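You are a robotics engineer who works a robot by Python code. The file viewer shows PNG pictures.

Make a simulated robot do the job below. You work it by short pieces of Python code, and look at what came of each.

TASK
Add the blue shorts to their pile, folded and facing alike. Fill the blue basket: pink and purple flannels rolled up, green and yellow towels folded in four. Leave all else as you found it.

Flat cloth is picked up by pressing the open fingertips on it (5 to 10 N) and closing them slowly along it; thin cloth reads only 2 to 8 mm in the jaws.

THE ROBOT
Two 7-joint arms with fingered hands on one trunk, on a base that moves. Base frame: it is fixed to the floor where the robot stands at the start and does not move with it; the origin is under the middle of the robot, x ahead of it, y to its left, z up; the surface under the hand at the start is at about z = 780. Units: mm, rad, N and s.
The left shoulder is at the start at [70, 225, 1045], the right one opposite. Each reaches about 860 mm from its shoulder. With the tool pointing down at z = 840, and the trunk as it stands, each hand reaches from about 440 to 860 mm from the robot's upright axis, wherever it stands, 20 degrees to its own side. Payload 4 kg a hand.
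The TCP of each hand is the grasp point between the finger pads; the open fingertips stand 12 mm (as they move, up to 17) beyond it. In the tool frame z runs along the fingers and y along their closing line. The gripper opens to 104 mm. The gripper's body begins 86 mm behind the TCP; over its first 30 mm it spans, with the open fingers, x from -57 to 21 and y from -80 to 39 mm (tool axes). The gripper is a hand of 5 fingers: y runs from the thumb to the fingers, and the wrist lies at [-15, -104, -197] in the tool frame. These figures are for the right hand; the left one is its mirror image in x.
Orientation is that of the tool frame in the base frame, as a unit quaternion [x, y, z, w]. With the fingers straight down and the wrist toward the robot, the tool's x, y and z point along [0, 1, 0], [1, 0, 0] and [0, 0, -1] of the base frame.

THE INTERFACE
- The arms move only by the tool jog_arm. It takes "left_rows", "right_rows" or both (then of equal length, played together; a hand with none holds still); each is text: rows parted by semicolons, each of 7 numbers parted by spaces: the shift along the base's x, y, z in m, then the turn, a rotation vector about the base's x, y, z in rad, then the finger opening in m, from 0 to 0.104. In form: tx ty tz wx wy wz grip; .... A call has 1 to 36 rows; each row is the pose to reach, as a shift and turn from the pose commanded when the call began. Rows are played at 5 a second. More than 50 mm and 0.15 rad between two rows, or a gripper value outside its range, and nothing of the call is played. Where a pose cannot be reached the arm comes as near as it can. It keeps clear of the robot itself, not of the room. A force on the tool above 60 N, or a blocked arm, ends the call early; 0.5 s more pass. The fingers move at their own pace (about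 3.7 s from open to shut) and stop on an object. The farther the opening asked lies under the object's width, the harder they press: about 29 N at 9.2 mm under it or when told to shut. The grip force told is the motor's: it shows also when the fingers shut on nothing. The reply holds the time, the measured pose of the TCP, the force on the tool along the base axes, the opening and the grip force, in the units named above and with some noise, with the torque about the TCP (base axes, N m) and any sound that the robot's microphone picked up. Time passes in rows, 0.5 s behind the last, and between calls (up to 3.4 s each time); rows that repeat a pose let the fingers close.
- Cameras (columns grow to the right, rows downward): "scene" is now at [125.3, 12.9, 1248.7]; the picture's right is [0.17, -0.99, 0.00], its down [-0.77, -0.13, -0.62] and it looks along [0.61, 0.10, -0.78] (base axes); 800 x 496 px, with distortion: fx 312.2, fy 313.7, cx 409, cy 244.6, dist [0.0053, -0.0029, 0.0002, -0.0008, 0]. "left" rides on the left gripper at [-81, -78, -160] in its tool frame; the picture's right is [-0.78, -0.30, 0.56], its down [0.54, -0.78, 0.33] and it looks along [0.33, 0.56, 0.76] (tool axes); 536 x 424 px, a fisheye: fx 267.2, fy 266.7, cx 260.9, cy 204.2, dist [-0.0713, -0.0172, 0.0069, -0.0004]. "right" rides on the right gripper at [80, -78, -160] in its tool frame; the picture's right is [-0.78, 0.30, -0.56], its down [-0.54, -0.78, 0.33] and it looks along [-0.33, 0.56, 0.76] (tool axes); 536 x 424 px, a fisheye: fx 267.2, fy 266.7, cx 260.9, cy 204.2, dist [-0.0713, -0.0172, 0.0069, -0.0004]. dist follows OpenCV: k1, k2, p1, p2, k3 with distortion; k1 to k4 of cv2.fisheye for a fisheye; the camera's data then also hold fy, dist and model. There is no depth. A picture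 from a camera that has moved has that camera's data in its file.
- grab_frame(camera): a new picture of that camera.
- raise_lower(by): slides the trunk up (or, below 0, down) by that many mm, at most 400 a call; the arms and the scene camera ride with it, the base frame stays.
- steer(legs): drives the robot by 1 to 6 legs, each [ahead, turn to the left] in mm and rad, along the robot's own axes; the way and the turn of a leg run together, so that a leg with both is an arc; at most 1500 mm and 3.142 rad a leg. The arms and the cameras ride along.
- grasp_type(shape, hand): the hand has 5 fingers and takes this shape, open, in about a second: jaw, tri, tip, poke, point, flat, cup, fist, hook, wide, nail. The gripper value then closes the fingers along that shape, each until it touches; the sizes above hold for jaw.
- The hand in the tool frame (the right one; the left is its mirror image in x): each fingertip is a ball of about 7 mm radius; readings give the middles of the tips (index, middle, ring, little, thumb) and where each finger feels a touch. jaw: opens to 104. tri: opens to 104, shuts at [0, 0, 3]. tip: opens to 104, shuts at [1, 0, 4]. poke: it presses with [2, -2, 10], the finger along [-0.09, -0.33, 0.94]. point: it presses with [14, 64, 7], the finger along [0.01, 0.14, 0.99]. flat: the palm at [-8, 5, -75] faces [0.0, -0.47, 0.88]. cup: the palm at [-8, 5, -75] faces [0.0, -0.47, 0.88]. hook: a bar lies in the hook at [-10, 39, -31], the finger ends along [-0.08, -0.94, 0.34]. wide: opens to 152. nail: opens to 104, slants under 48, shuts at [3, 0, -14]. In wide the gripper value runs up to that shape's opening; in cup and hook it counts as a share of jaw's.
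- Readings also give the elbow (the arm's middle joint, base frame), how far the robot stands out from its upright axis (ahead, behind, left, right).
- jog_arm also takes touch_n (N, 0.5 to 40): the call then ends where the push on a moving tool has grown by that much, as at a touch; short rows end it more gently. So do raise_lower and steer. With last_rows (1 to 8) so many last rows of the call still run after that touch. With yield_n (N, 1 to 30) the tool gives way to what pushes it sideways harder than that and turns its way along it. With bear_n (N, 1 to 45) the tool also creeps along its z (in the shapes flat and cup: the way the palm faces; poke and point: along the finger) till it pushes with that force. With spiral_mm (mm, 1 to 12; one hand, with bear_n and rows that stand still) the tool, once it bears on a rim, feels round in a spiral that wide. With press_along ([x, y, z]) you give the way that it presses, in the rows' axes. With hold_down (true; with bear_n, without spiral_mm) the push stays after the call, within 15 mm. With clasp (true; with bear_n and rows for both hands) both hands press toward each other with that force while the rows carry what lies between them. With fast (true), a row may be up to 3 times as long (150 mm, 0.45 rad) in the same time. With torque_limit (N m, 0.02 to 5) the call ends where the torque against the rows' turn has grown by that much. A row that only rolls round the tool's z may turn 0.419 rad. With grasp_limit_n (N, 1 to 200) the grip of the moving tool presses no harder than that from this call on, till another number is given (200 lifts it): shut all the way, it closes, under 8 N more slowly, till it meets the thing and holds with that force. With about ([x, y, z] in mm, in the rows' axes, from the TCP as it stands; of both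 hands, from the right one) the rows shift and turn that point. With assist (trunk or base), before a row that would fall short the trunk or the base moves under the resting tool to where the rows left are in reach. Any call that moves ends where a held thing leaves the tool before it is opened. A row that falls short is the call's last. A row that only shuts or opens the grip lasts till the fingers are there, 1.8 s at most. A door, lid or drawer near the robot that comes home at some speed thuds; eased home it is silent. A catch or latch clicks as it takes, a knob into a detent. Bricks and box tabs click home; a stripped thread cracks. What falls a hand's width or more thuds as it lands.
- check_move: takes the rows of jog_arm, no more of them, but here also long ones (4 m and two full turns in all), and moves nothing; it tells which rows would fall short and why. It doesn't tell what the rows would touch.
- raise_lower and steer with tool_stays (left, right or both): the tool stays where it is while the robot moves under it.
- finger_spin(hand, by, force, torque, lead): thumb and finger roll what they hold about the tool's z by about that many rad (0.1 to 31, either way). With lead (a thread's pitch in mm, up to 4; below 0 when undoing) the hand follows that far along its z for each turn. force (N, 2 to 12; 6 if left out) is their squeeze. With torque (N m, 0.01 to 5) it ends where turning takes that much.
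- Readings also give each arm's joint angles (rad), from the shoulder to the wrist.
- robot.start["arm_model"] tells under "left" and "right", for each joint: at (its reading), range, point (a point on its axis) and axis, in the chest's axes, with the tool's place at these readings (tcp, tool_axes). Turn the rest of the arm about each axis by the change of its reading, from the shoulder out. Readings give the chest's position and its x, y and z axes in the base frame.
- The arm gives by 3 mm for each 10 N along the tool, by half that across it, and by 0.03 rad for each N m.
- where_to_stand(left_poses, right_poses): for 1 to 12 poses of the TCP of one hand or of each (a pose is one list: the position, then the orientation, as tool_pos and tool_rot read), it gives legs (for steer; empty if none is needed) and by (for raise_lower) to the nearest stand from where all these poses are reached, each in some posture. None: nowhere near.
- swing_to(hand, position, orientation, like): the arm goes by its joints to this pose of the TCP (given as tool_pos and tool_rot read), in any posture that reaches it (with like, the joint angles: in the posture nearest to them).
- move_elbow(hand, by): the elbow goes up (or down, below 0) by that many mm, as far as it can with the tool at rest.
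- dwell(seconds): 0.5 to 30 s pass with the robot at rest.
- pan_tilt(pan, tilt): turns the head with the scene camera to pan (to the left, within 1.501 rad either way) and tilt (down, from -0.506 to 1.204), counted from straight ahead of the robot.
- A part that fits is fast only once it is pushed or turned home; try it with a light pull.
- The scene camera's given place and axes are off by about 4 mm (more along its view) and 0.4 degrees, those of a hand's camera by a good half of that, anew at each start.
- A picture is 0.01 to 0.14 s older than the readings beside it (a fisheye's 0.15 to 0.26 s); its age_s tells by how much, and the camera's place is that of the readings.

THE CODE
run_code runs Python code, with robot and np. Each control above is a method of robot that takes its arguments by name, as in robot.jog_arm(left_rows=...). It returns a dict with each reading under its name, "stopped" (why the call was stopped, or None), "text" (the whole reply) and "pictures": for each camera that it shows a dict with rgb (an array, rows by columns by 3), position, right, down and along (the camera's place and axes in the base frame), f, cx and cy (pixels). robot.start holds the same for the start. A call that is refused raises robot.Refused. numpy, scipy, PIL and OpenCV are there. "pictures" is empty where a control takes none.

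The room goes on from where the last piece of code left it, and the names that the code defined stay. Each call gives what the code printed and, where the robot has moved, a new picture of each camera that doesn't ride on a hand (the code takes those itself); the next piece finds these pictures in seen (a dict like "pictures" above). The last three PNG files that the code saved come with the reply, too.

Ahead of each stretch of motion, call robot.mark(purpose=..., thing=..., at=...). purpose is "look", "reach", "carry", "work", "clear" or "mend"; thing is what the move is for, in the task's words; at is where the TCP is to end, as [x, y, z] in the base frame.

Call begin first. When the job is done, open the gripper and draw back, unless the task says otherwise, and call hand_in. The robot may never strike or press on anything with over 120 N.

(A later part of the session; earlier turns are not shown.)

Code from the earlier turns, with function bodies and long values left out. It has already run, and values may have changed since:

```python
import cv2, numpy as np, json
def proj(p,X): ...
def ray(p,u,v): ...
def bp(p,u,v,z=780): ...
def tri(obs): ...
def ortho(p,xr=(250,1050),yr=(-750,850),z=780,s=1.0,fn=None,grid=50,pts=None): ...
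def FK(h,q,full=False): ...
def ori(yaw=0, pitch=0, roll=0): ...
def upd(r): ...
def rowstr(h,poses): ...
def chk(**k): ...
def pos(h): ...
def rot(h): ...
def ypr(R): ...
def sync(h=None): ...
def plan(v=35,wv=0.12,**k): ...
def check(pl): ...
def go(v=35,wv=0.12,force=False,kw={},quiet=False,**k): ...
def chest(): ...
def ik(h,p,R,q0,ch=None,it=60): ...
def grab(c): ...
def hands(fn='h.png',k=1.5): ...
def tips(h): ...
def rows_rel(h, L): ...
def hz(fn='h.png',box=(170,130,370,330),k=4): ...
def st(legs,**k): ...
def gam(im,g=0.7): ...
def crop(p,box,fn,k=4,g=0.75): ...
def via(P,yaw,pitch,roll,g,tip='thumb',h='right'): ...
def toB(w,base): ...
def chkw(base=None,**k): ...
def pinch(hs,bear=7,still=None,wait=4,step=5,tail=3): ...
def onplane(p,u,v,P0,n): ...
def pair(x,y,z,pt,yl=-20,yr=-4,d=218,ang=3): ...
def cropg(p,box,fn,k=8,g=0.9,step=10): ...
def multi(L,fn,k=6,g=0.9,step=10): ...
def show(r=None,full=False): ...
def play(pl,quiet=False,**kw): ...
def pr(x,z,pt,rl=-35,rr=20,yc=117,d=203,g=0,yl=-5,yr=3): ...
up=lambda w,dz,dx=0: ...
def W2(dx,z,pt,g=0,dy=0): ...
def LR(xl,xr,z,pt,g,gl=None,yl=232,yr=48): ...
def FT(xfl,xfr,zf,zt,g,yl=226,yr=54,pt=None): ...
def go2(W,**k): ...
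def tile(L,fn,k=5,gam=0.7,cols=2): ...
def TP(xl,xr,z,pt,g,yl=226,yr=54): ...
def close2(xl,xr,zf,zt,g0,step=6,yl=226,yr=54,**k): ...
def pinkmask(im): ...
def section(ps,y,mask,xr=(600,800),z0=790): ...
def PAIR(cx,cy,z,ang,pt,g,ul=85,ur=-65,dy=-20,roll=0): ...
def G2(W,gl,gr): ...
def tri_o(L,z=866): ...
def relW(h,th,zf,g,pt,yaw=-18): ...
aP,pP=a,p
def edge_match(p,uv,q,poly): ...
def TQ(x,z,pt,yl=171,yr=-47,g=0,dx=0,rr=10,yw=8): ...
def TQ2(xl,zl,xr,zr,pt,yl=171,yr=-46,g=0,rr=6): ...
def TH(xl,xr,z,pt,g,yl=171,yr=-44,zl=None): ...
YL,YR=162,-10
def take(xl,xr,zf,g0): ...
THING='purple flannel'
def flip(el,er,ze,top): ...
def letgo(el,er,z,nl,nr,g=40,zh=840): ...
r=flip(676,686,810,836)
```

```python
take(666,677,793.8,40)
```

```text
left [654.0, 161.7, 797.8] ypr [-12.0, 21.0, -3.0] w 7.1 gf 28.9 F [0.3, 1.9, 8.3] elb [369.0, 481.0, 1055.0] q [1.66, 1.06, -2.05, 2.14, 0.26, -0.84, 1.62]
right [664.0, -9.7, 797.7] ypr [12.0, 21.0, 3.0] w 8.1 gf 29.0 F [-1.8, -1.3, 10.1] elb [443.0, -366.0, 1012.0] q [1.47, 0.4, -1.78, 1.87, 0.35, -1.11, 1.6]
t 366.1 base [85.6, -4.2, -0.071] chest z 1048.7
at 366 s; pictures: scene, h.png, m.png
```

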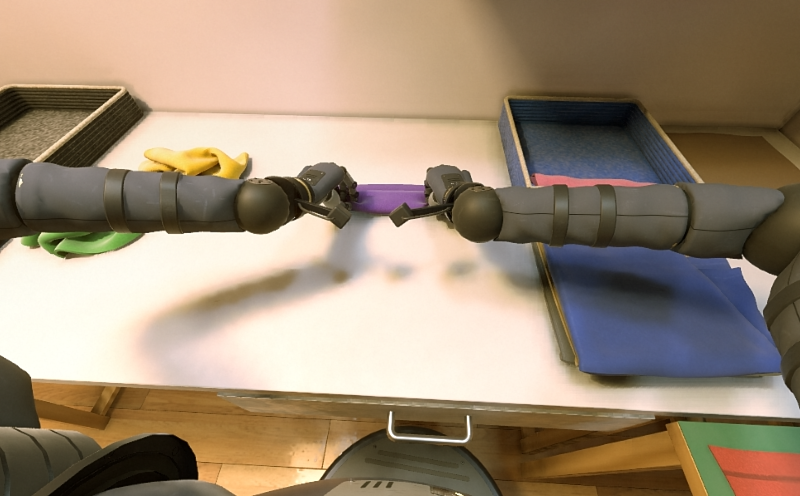

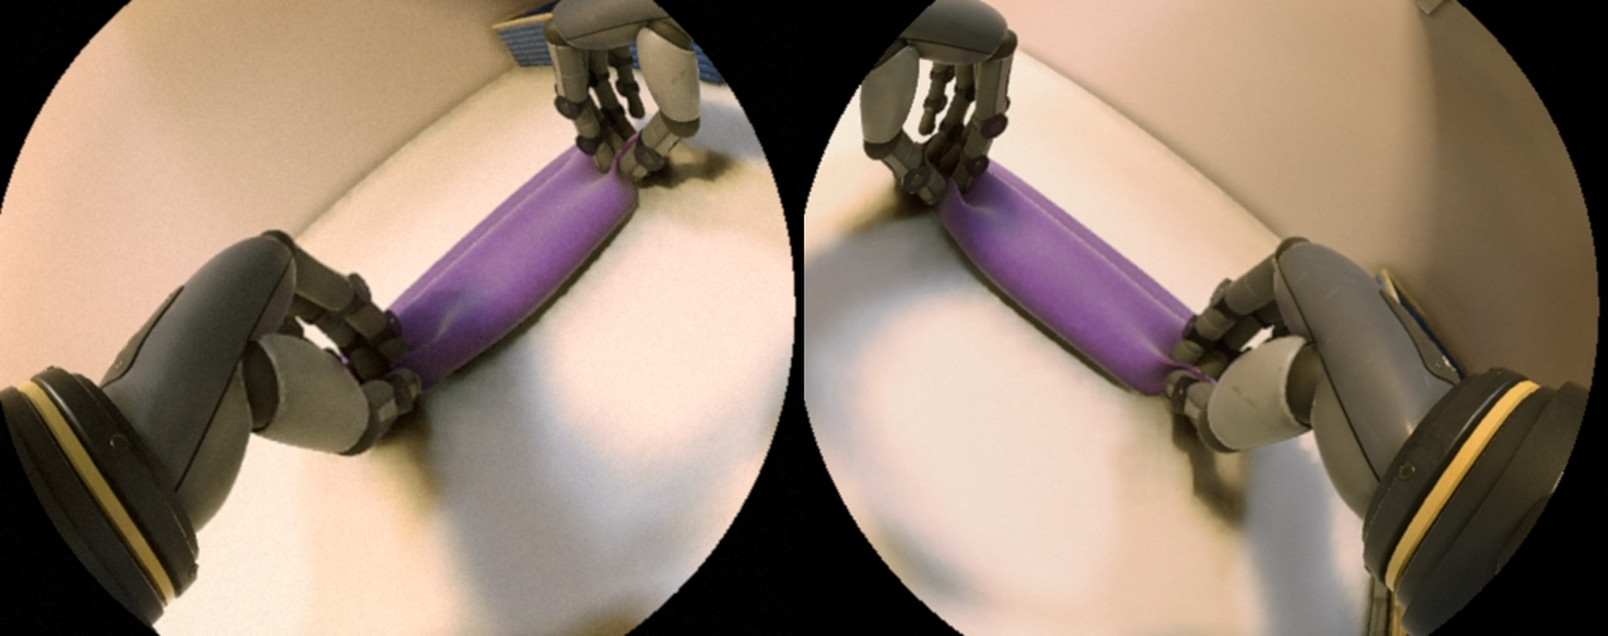

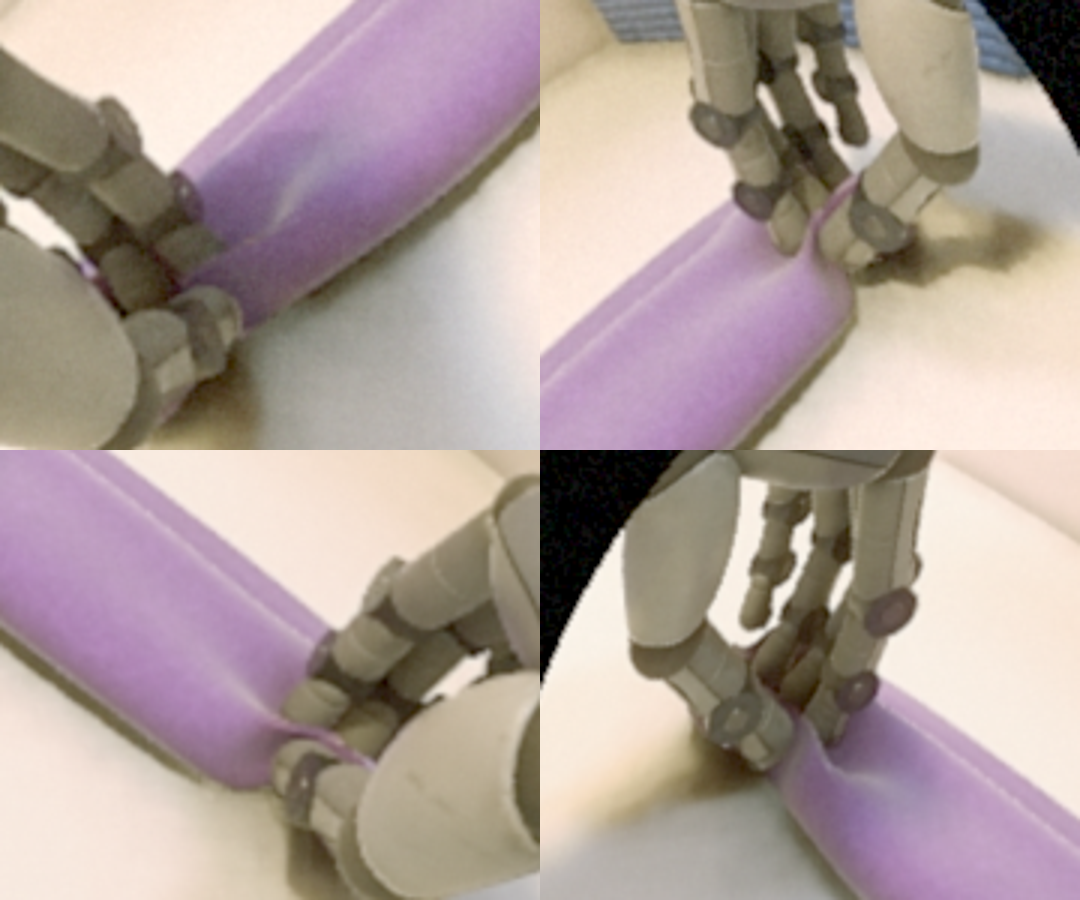

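```python
r=flip(724,735,812,837)
if not r['stopped']:
    el,er,z=724,735,812
    robot.mark(purpose='clear',thing=THING,at=[722,10,846])
    Pp=PAIR(716,80,846,3.5,0,84)
    W=[LR(el-6,er-6,z,-12,14,yl=YL+2,yr=YR-2),LR(el-1,er-2,z-1,-4,30,yl=YL+5,yr=YR-2),LR(el+4,er+2,z-1,0,42,yl=YL+7,yr=YR-2),LR(el-5,er-5,z+20,2,56,yl=YL+7,yr=YR-3),Pp]
    r=go2(W,v=[3,4,4,10,12],wv=0.11)
    a,b=hands('/tmp/h.png');p=grab('scene'); ortho(p,(530,880),(-140,260),790,2.4,'/tmp/o.png');
```

```text
left [723.8, 162.0, 809.6] ypr [-12.0, -18.0, -3.0] w 1.6 gf 29.1 F [0.1, 1.6, 2.7] elb [455.0, 377.0, 1110.0] q [1.83, 0.63, -2.07, 1.37, 1.71, -0.98, 0.6]
right [735.2, -10.5, 809.4] ypr [12.0, -19.0, 3.0] w 0.9 gf 28.5 F [-0.7, 1.0, 2.8] elb [473.0, -248.0, 1045.0] q [1.56, 0.04, -1.63, 0.89, 1.46, -1.23, 0.64]
t 368.9 base [85.6, -4.2, -0.071] chest z 1049.0
left [711.4, 165.2, 844.4] ypr [-17.0, -0.0, 0.0] w 84.6 gf 0.0 F [-0.4, 0.3, 0.3] elb [413.0, 425.0, 1134.0] q [1.97, 0.8, -2.15, 1.74, 1.3, -0.77, 0.88]
right [721.5, 14.4, 844.3] ypr [-17.0, 0.0, -0.0] w 84.0 gf 0.1 F [0.1, -0.2, -0.2] elb [472.0, -242.0, 1078.0] q [1.67, 0.02, -1.74, 1.25, 1.06, -1.39, 1.54]
t 374.2 base [85.6, -4.2, -0.071] chest z 1049.3
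at 374 s; pictures: scene, h.png, o.png
```

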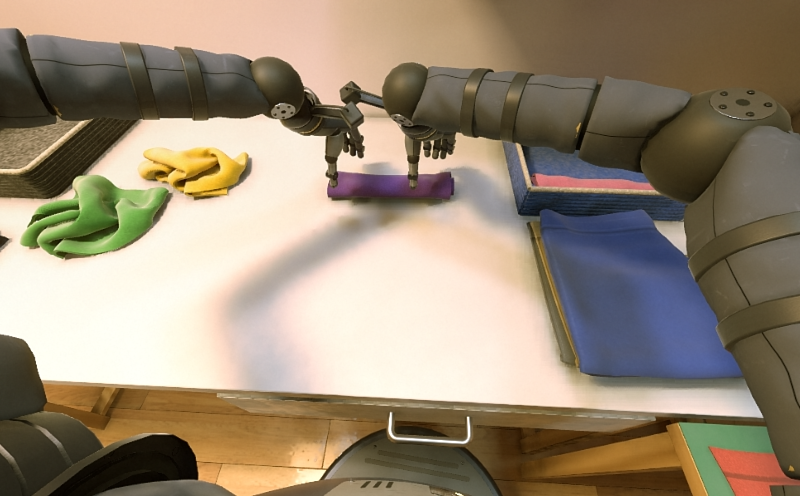

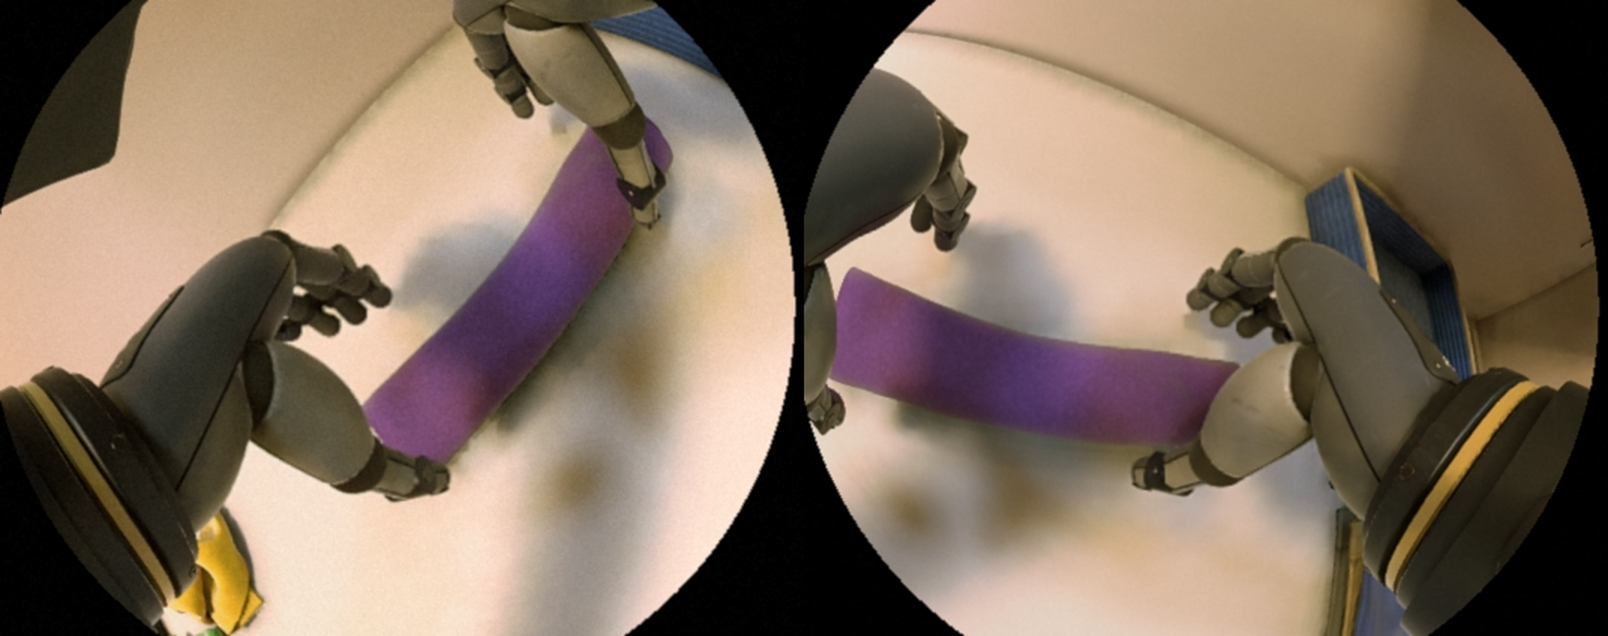

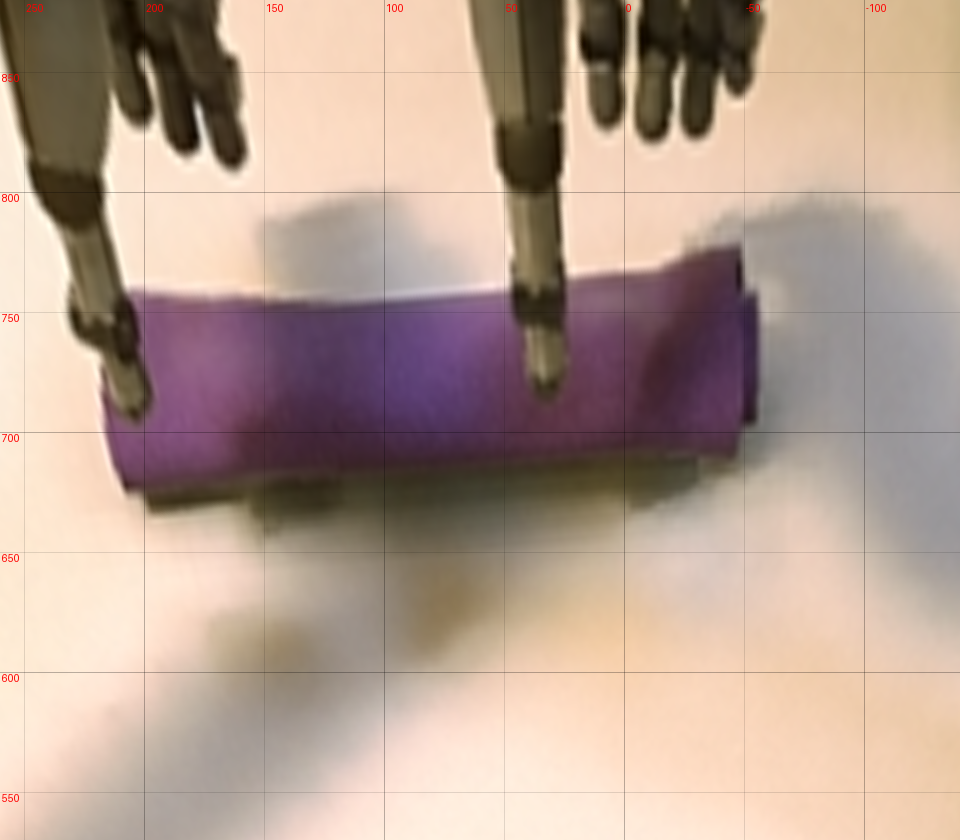

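```python
robot.mark(purpose='reach',thing='purple flannel roll',at=[722,14,792])
r=go2([PAIR(718,79,802,3.5,0,88),PAIR(718,79,792,3.5,0,86)],v=[18,6])
robot.mark(purpose='work',thing='purple flannel roll',at=[720,14,792])
r=play({h:rows_rel(h,[(-0.25*i,0,0,g) for i,g in enumerate(list(np.linspace(76,15,8))+[15])]) for h in ('left','right')},grasp_limit_n=12)
a,b=hands('/tmp/h.png')
```

```text
> right_touch: [-, [-7.9, 51.1, 12.7], -, -, -]
left [713.3, 163.5, 792.5] ypr [-17.0, 0.0, -0.0] w 84.6 gf 0.1 F [-0.6, 2.1, -1.2] elb [423.0, 425.0, 1101.0] q [1.83, 0.8, -2.12, 1.72, 1.14, -0.72, 0.96]
right [722.5, 14.1, 792.2] ypr [-17.0, 0.0, -0.0] w 85.2 gf 0.0 F [0.2, -1.0, 2.1] elb [473.0, -237.0, 1052.0] q [1.6, 0.0, -1.81, 1.23, 1.01, -1.32, 1.59]
t 375.7 base [85.6, -4.2, -0.071] chest z 1048.2
left [711.5, 163.2, 792.8] ypr [-17.0, 0.0, -0.0] w 19.8 gf 11.9 F [-1.1, 1.9, -1.0] elb [422.0, 425.0, 1101.0] q [1.83, 0.81, -2.12, 1.73, 1.14, -0.72, 0.96]
right [720.3, 13.9, 792.8] ypr [-17.0, 0.0, -0.0] w 22.9 gf 12.0 F [1.1, -1.1, 2.5] elb [473.0, -239.0, 1053.0] q [1.6, 0.01, -1.8, 1.24, 1.01, -1.32, 1.6]
t 379.8 base [85.6, -4.2, -0.071] chest z 1048.2
at 380 s; pictures: scene, h.png
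```

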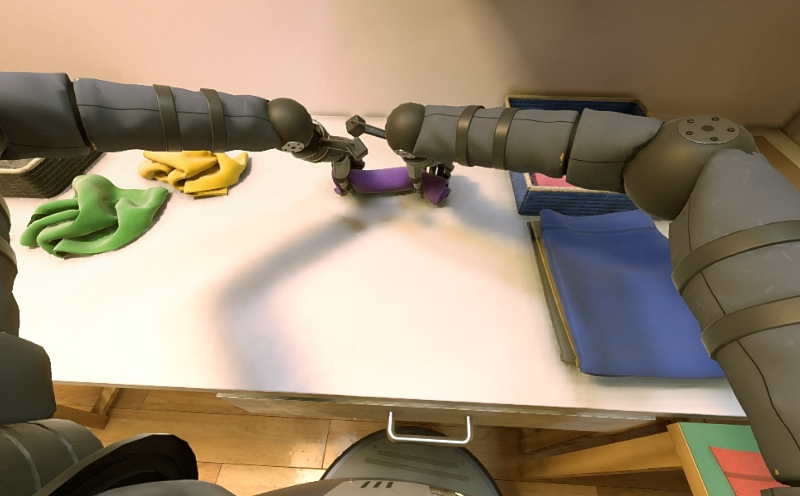

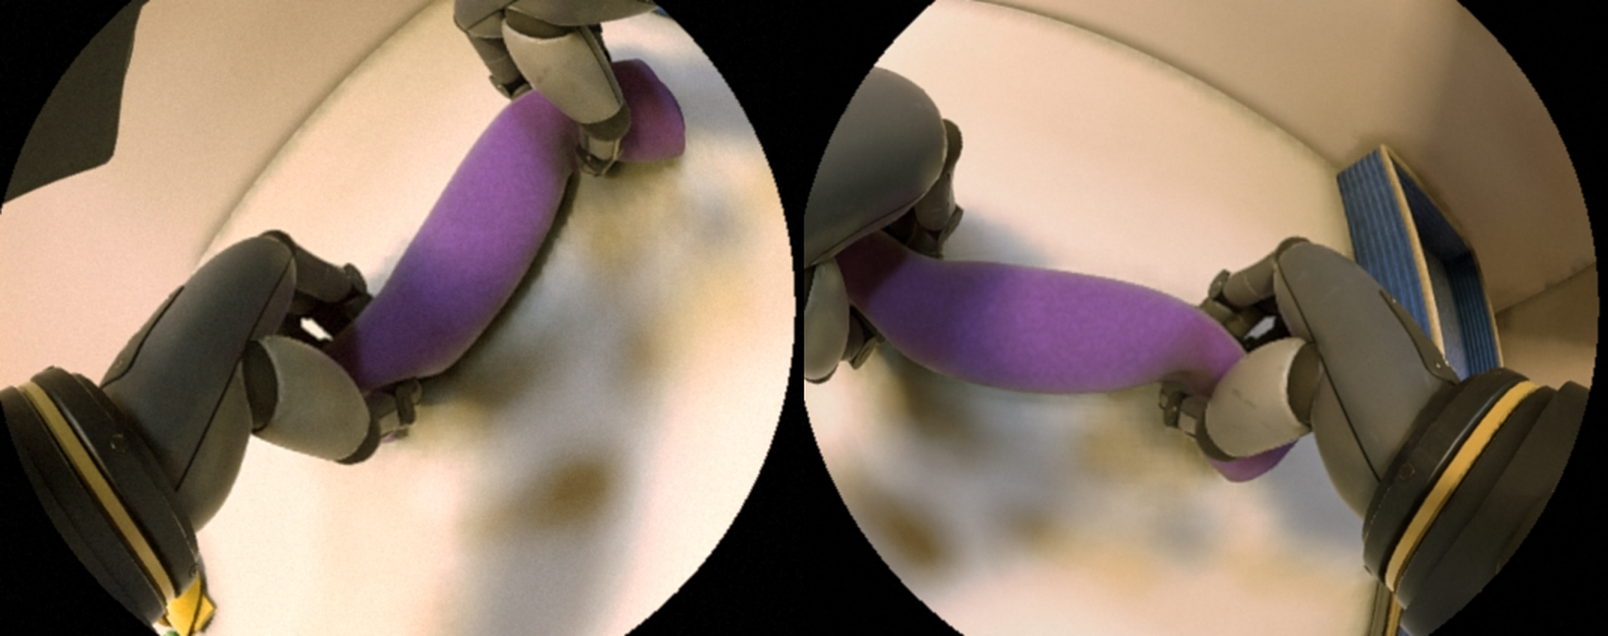

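```python
W=[PAIR(805,-343,905,2,6,15),PAIR(803,-343,815,2,4,15),PAIR(790,-343,803,2,-2,15),PAIR(770,-343,803,2,-10,15),PAIR(790,-343,808,2,-9,60)]
for base in [(90,-5,-0.33),(90,-5,-0.37)]: print(base,chkw(base,left=[w[0] for w in W],right=[w[1] for w in W]))
robot.mark(purpose='carry',thing='purple flannel roll',at=[806,-408,905])
r=go2([PAIR(716,79,815,3.5,0,15),PAIR(735,20,925,12,2,15)],v=[12,32])
r=st([[6,-0.28]])
r=go2([PAIR(805,-343,905,2,6,15)],v=32)
a,b=hands('/tmp/h.png');p=grab('scene');cropg(p,(380,60,560,180),'/tmp/c.png',7,0.6);
```

```text
(90, -5, -0.33) right hand would fall short: row 5 (row 5: the arm is stretched; short by 16.0 mm and 0.017 rad; no clear posture reaches the last pose from here; it does with the base 100.0 mm ahead and 0.0 to the left; it does with the tool turned by [0.349, -0.384, -0.052] rad about the base axes; with assist the robot looks for a place from which the rows are in reach)
(90, -5, -0.37) right hand would fall short: row 4, 5 (row 4: the arm is stretched; short by 9.0 mm and 0.07 rad; no clear posture reaches the last pose from here; it does with the base 100.0 mm ahead and 0.0 to the left; it does with the tool turned by [0.367, -0.384, -0.052] rad about the base axes; with assist the robot looks for a place from which the rows are in reach)
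left [716.6, 102.7, 924.4] ypr [-8.0, 2.0, 0.0] w 13.0 gf 0.7 F [-0.2, 1.6, -0.3] elb [432.0, 382.0, 1168.0] q [2.05, 0.65, -2.01, 1.71, 1.32, -1.01, 1.11]
right [748.4, -43.2, 923.9] ypr [-8.0, 2.0, 0.0] w 14.6 gf 0.6 F [-1.3, -0.4, -0.7] elb [460.0, -299.0, 1114.1] q [1.78, 0.19, -1.67, 1.3, 1.15, -1.32, 1.25]
t 382.2 base [85.6, -4.2, -0.071] chest z 1048.7
left [728.4, -75.1, 924.3] ypr [-24.0, 2.0, 0.0] w 13.0 gf 0.8 F [0.7, 1.6, -0.9] elb [531.0, 272.0, 1167.0] q [2.05, 0.65, -2.01, 1.71, 1.32, -1.01, 1.11]
right [718.7, -223.8, 924.2] ypr [-24.0, 2.0, 0.0] w 12.1 gf 0.4 F [-1.0, 0.2, 0.3] elb [371.0, -391.0, 1114.0] q [1.78, 0.19, -1.66, 1.3, 1.15, -1.32, 1.25]
t 384.2 base [94.9, -4.7, -0.347] chest z 1048.7
left [802.8, -257.9, 904.8] ypr [-18.0, 6.0, 0.0] w 13.0 gf 1.0 F [-1.2, 0.2, -1.7] elb [537.0, 64.0, 1118.0] q [1.8, 0.03, -1.94, 0.87, 1.35, -0.99, 1.03]
right [806.9, -408.5, 905.1] ypr [-18.0, 6.0, 0.0] w 11.8 gf 0.8 F [-0.5, -0.6, -0.1] elb [374.0, -398.0, 1071.0] q [1.64, 0.21, -1.57, 0.66, 1.25, -0.96, 0.53]
t 386.7 base [94.9, -4.7, -0.347] chest z 1049.6
at 387 s; pictures: scene, h.png, c.png
```

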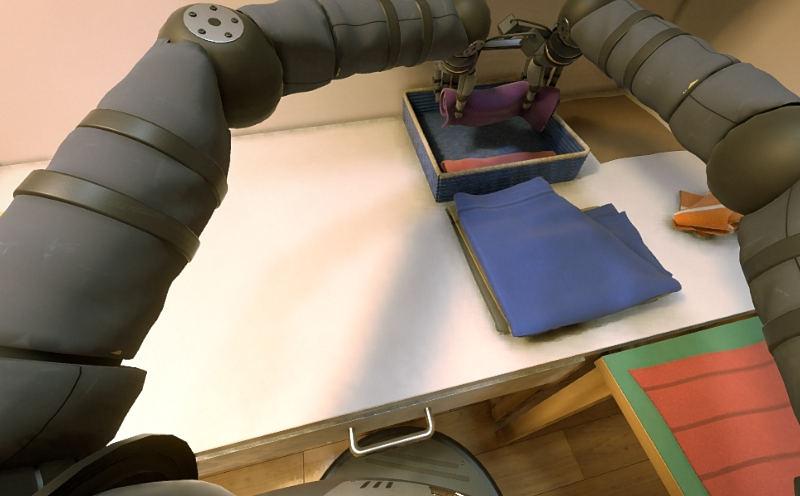

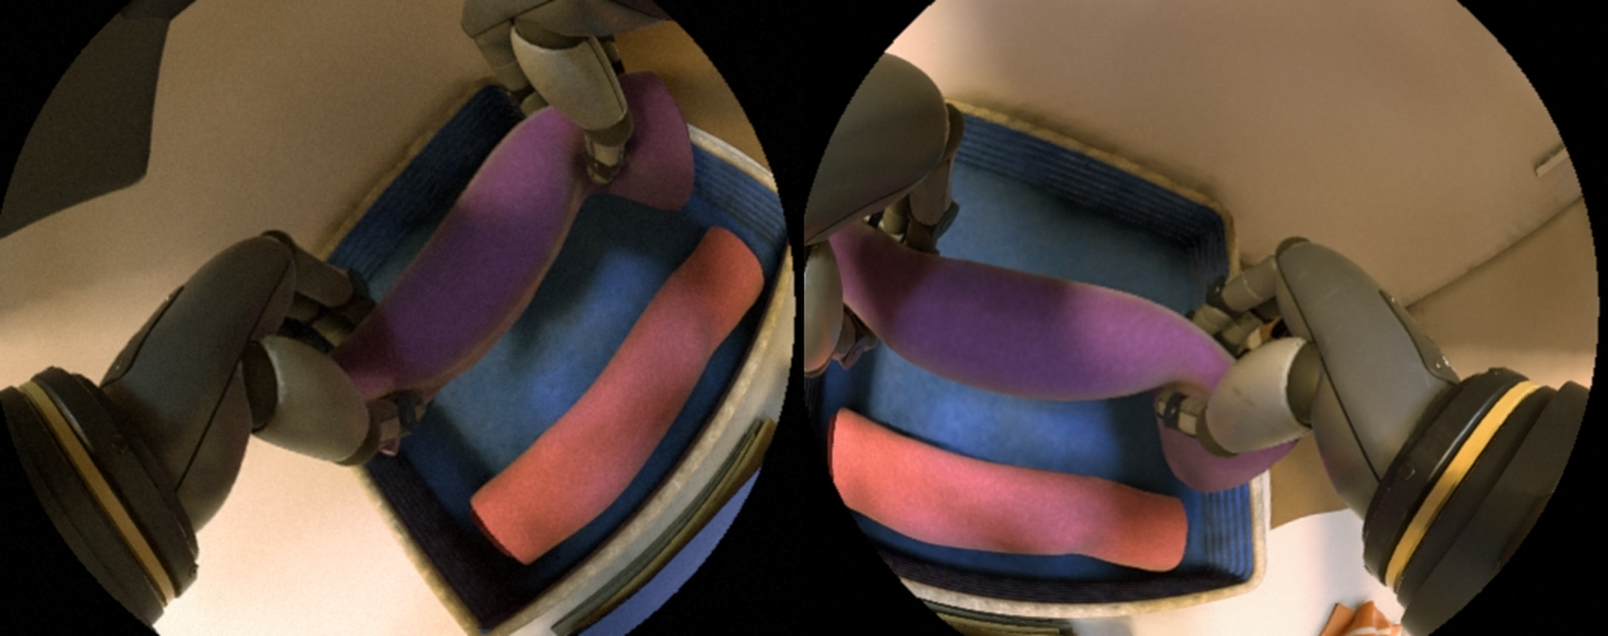

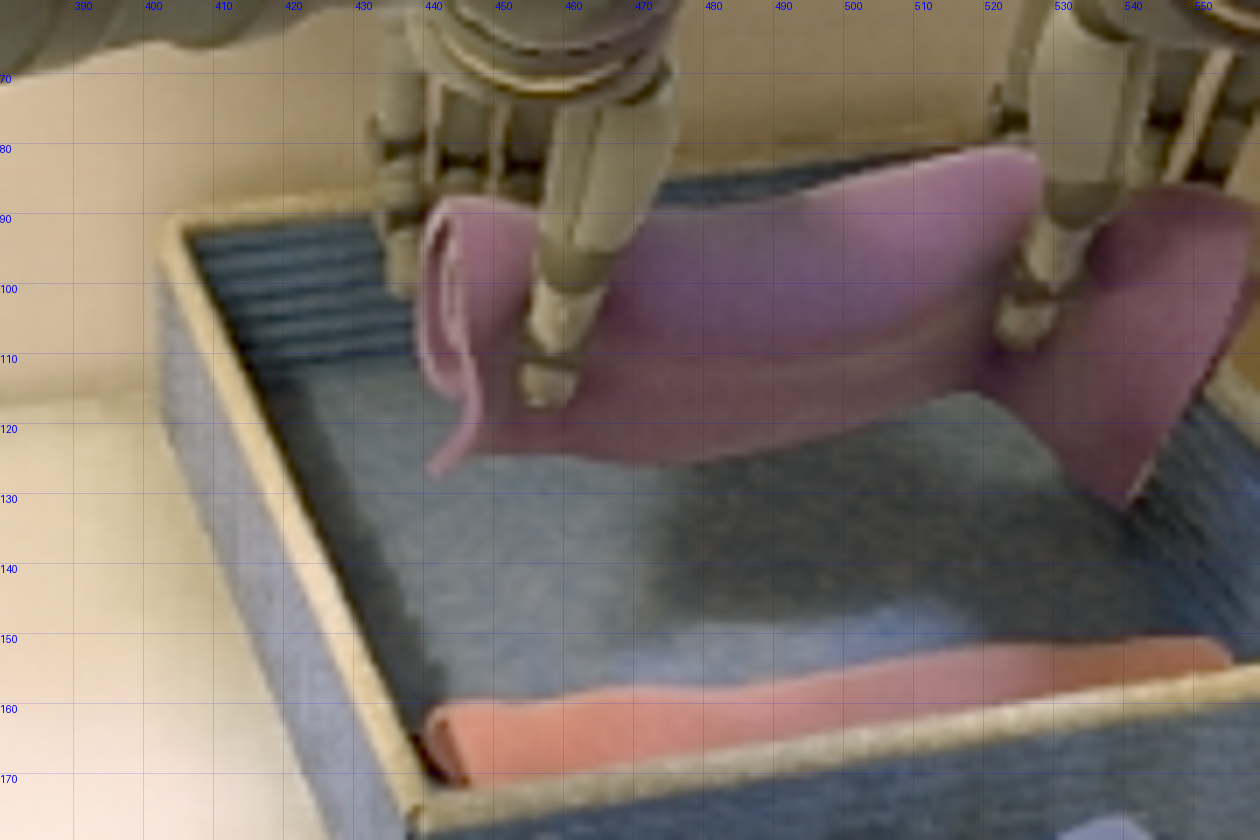

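```python
print(tri([(p,539,132),(a,686/1.5,208/1.5)]), bp(p,441,127,875))
robot.mark(purpose='carry',thing='purple flannel roll',at=[792,-408,806])
W=[PAIR(838,-343,862,2,16,14),PAIR(836,-343,836,2,15,14),PAIR(815,-343,815,2,9,14),PAIR(793,-343,807,2,2,14)]
r=go2(W,v=[20,10,8,7])
a,b=hands('/tmp/h.png');p=grab('scene');cropg(p,(400,80,580,200),'/tmp/c.png',7,0.6);
```

```text
(array([ 759.7, -439.5,  856.5]), [[1.4, -0.5], [-1.5, 2.2]]) [ 790.69353307 -220.8510779   875.        ]
left [789.7, -258.3, 807.0] ypr [-18.0, 2.0, -0.0] w 16.1 gf 0.1 F [0.7, 1.9, -1.0] elb [541.0, 56.0, 1069.0] q [1.66, 0.01, -1.98, 0.85, 1.3, -0.92, 1.1]
right [796.1, -407.3, 807.1] ypr [-18.0, 2.0, 0.0] w 11.8 gf 0.0 F [0.9, -0.4, -0.6] elb [375.0, -395.0, 1027.0] q [1.51, 0.2, -1.62, 0.64, 1.25, -0.87, 0.54]
t 389.8 base [94.9, -4.7, -0.347] chest z 1048.0
at 390 s; pictures: scene, h.png, c.png
```

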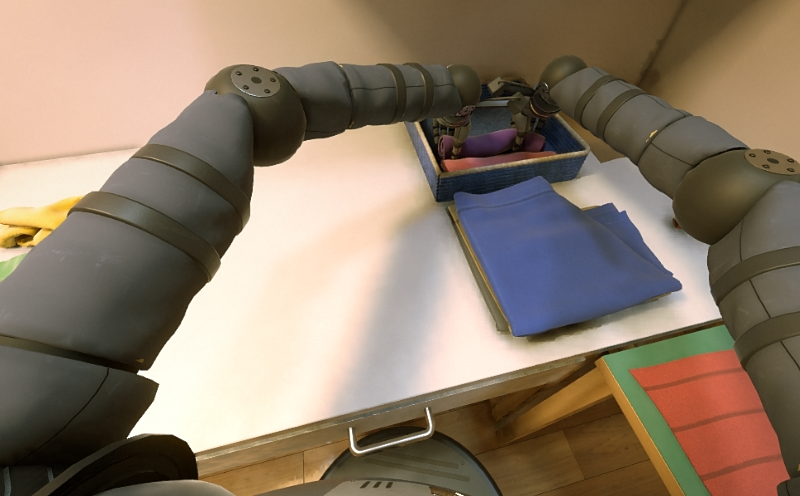

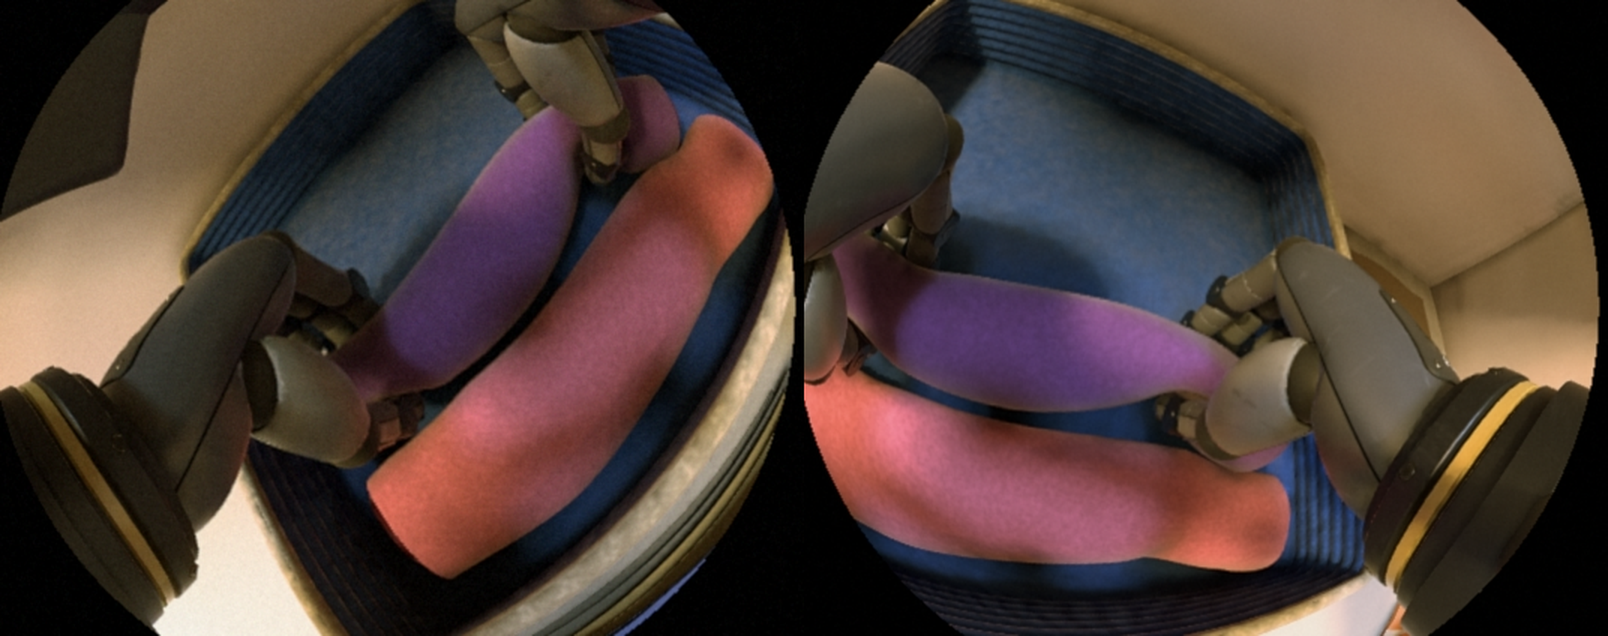

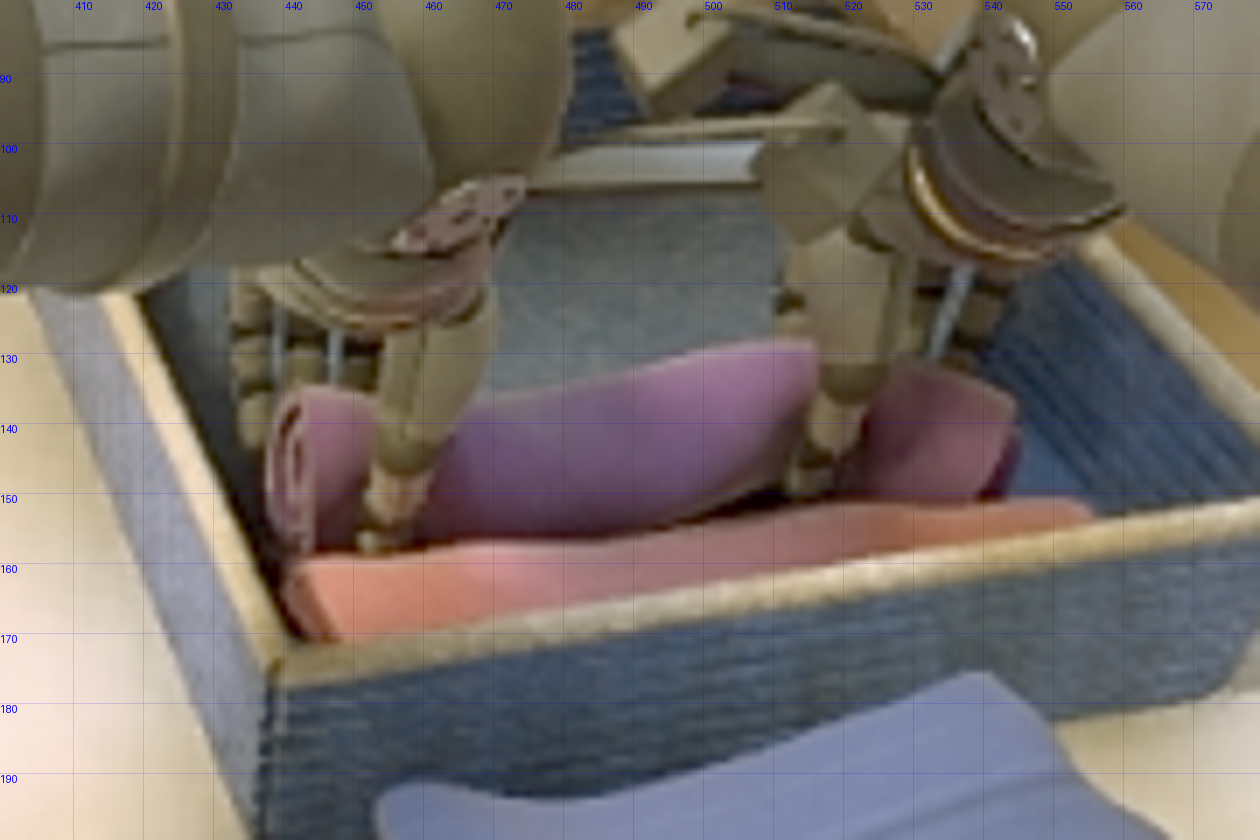

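```python
robot.mark(purpose='carry',thing='purple flannel roll',at=[774,-408,802])
r=go2([PAIR(783,-343,803,2,-2,14),PAIR(771,-343,802,2,-7,14)],v=5)
tl,tr=tips('left')[4],tips('right')[4];print(tl,tr)
a,b=hands('/tmp/h.png')
```

```text
left [767.8, -258.1, 802.8] ypr [-18.0, -7.0, -0.0] w 13.9 gf 0.1 F [0.9, 0.5, 0.6] elb [535.0, 41.0, 1063.0] q [1.64, -0.04, -1.93, 0.73, 1.48, -1.02, 0.91]
right [773.2, -408.2, 802.9] ypr [-18.0, -7.0, -0.0] w 14.9 gf 0.0 F [1.0, -0.7, 3.2] elb [383.0, -379.0, 1029.0] q [1.51, 0.15, -1.56, 0.5, 1.36, -1.02, 0.37]
t 391.3 base [94.9, -4.7, -0.347] chest z 1048.7
[ 753. -253.  802.] [ 758. -403.  802.]
at 391 s; pictures: scene, h.png
```

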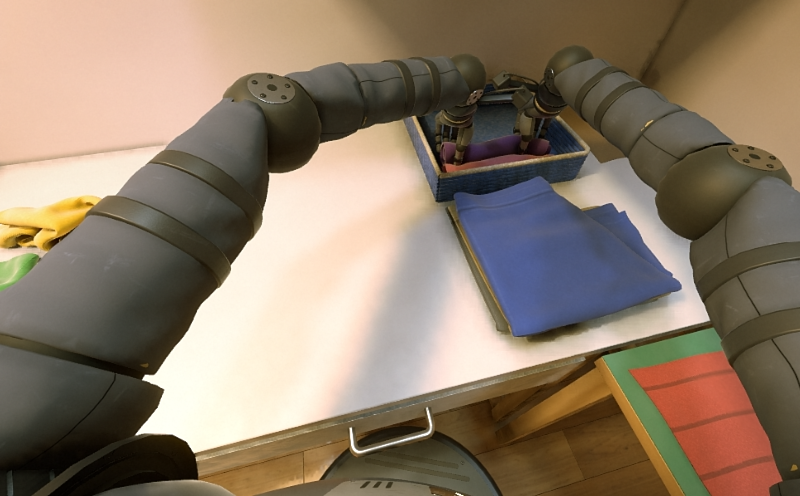

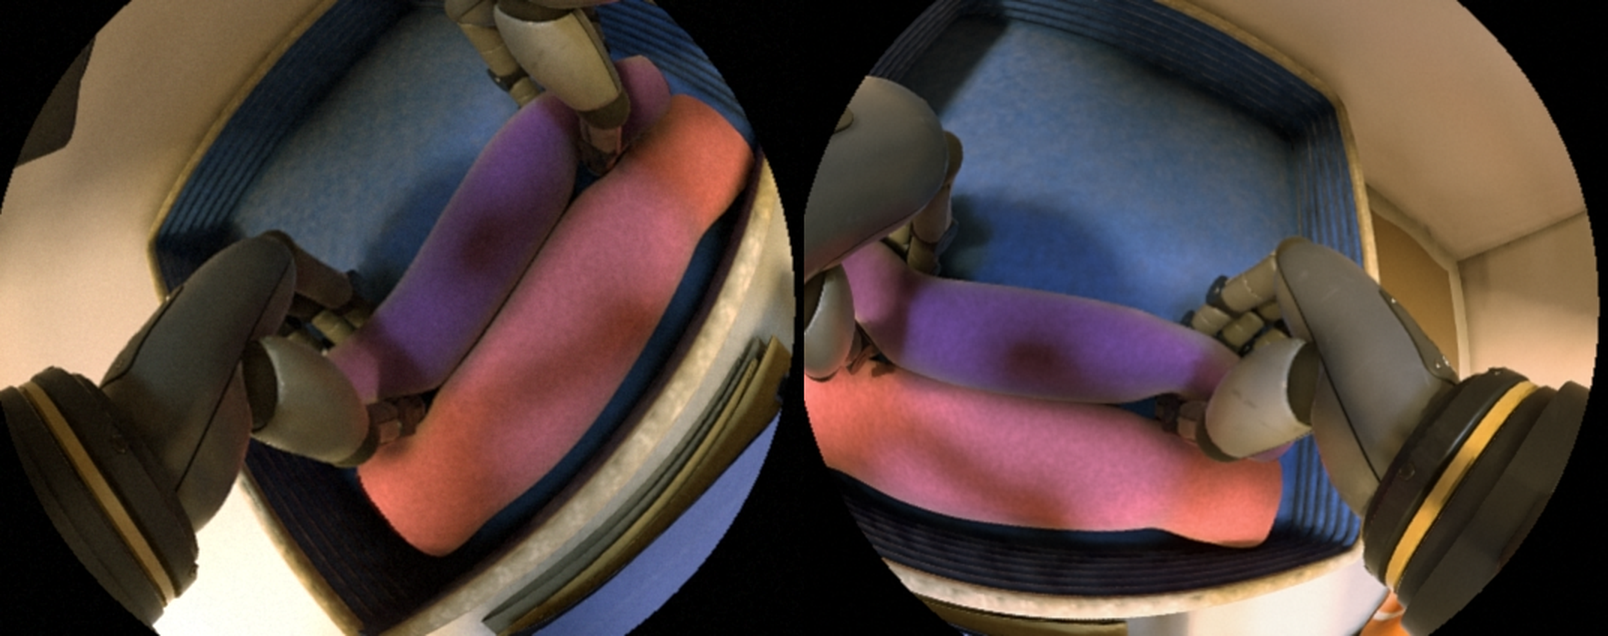

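```python
robot.mark(purpose='clear',thing='purple flannel roll',at=[770,-415,915])
def tw(dx,z,pt,g): return via((tl[0]+dx,tl[1],z),-18,pt,0,g,h='left'),via((tr[0]+dx,tr[1],z),-18,pt,0,g)
W=[tw(0,803,-4,32),tw(0,803,-1,50),tw(0,804,1,62),tw(4,822,3,64),tw(4,845,4,64),tw(-25,915,5,60)]
r=go2(W,v=[3,3.5,3.5,9,14,30],kw=dict(grasp_limit_n=200))
a,b=hands('/tmp/h.png');p=grab('scene');cropg(p,(400,80,580,200),'/tmp/c.png',7,0.6);
ortho(b,(620,1020),(-560,-120),800,2,'/tmp/o.png');
```

```text
left [763.1, -264.2, 921.7] ypr [-18.0, 5.0, 0.0] w 59.2 gf 0.0 F [0.7, 1.8, 0.2] elb [538.0, 75.0, 1129.0] q [1.83, 0.06, -1.86, 1.03, 1.28, -1.1, 1.13]
right [766.8, -414.6, 921.0] ypr [-18.0, 5.0, 0.0] w 59.8 gf 0.1 F [0.1, -1.6, 0.3] elb [343.0, -443.0, 1085.0] q [1.69, 0.38, -1.6, 0.95, 1.24, -1.03, 0.65]
t 394.6 base [94.8, -4.6, -0.347] chest z 1048.7
at 395 s; pictures: scene, h.png, c.png, o.png
```

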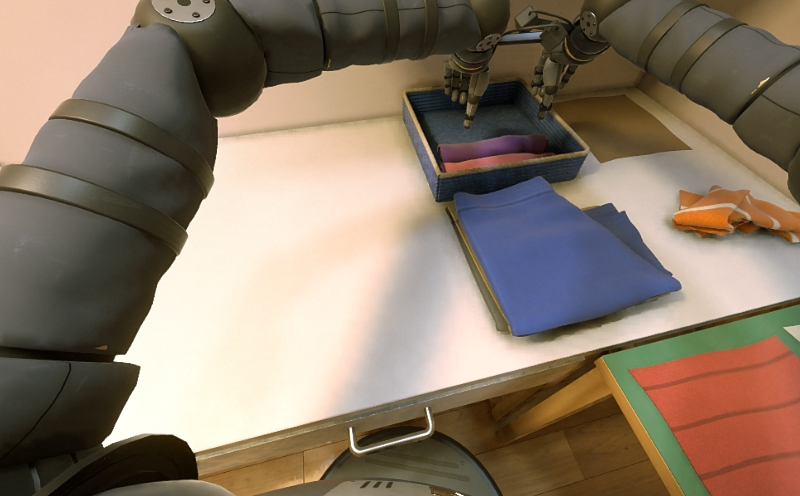

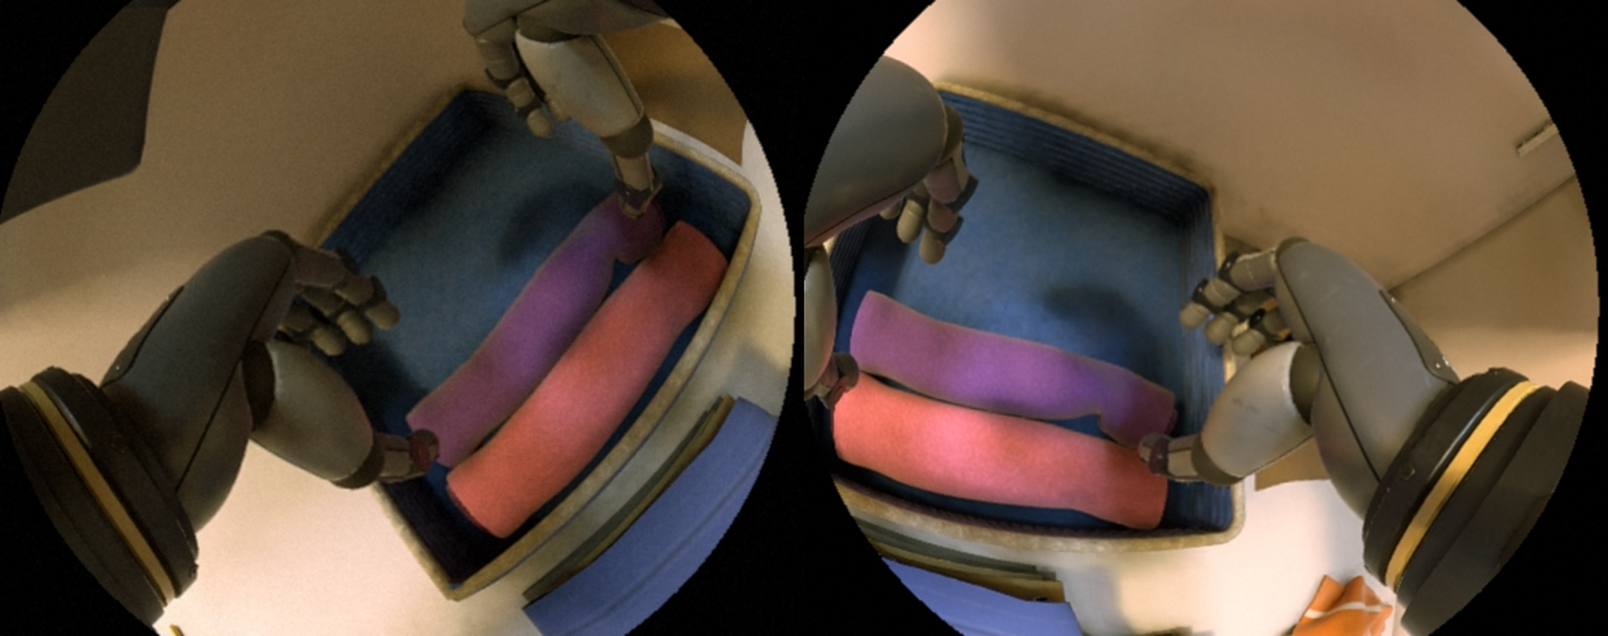

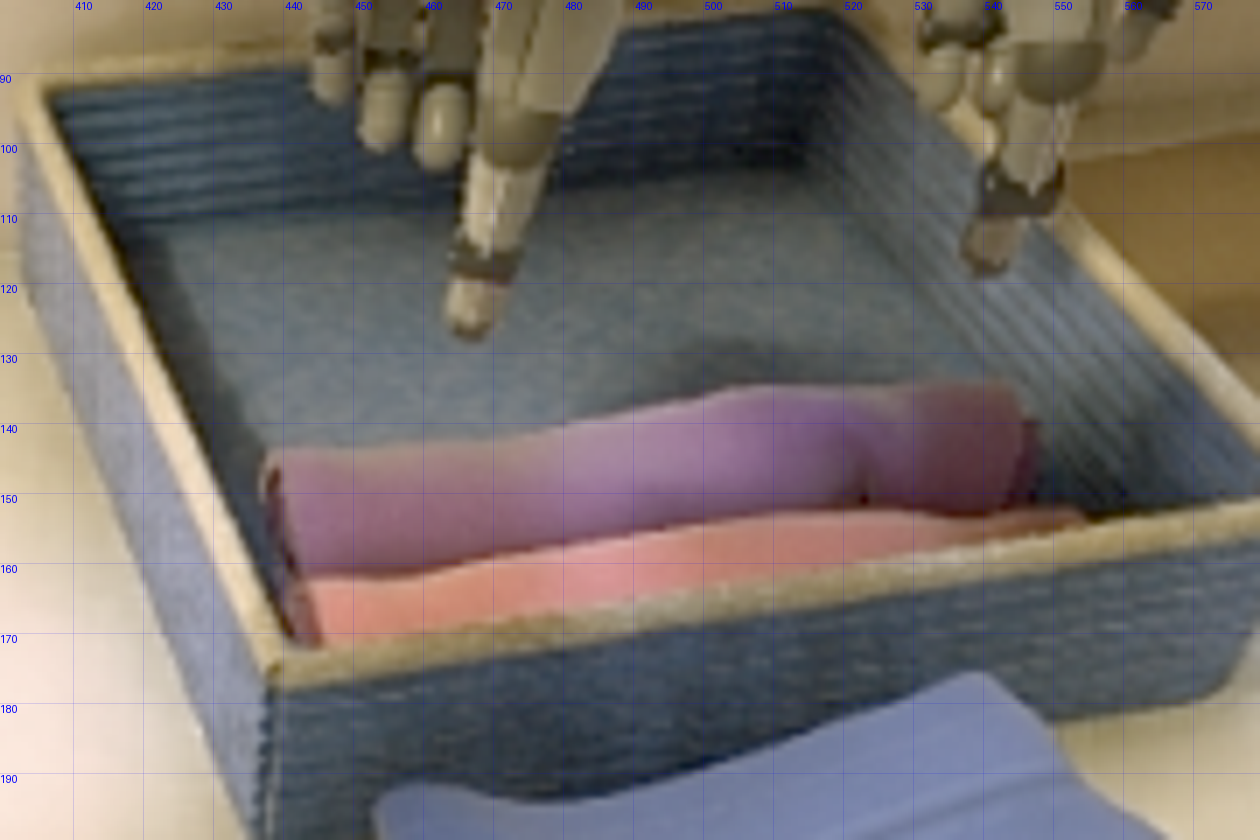

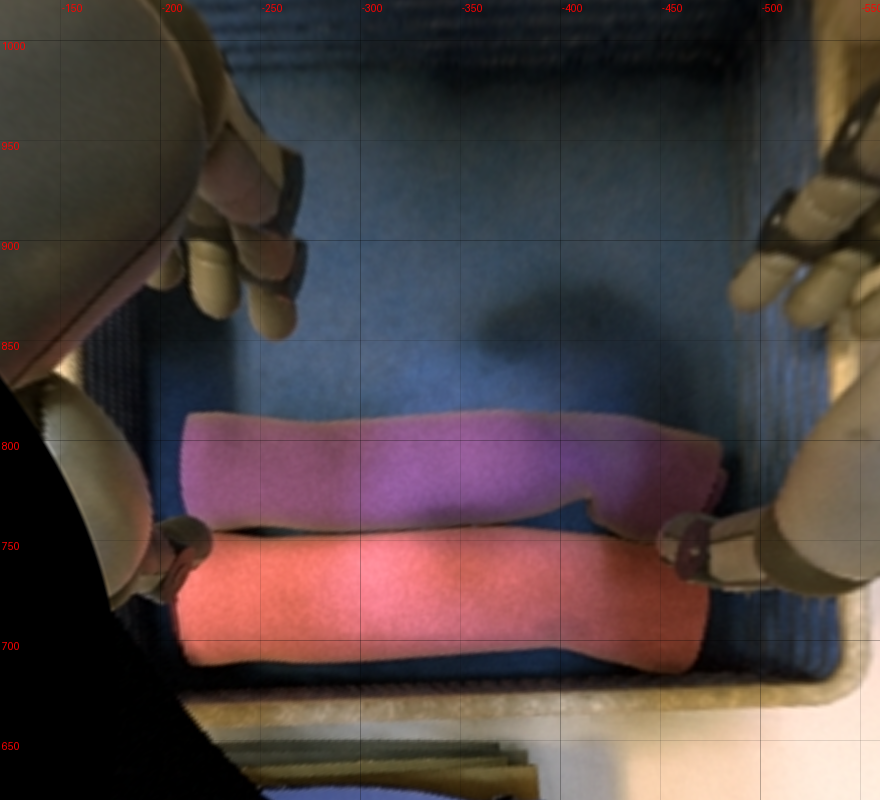

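```python
multi([(pP,(145,165,280,255))],'/tmp/m.png',11,0.8)
ortho(pP,(430,760),(480,830),795,3,'/tmp/o.png');
for n in ['pS1','pS2','pL','pR','a0','b0']: print(n,globals()[n]['position'],globals()[n]['along'])
```

```text
pS1 [ 123.3    7.4 1244.3] [ 0.5797  0.0575 -0.8128]
pS2 [ 166.    31.3 1249.8] [ 0.5834  0.2148 -0.7833]
pL [ 111.4   57.3 1260.8] [ 0.5342  0.4992 -0.6822]
pR [ 113.   -47.7 1252.6] [ 0.5244 -0.3988 -0.7523]
a0 [397.  178.2 954.2] [ 0.7488  0.1445 -0.6469]
b0 [412.7 103.5 953.3] [ 0.7514 -0.144  -0.644 ]
at 395 s; pictures: m.png, o.png
```

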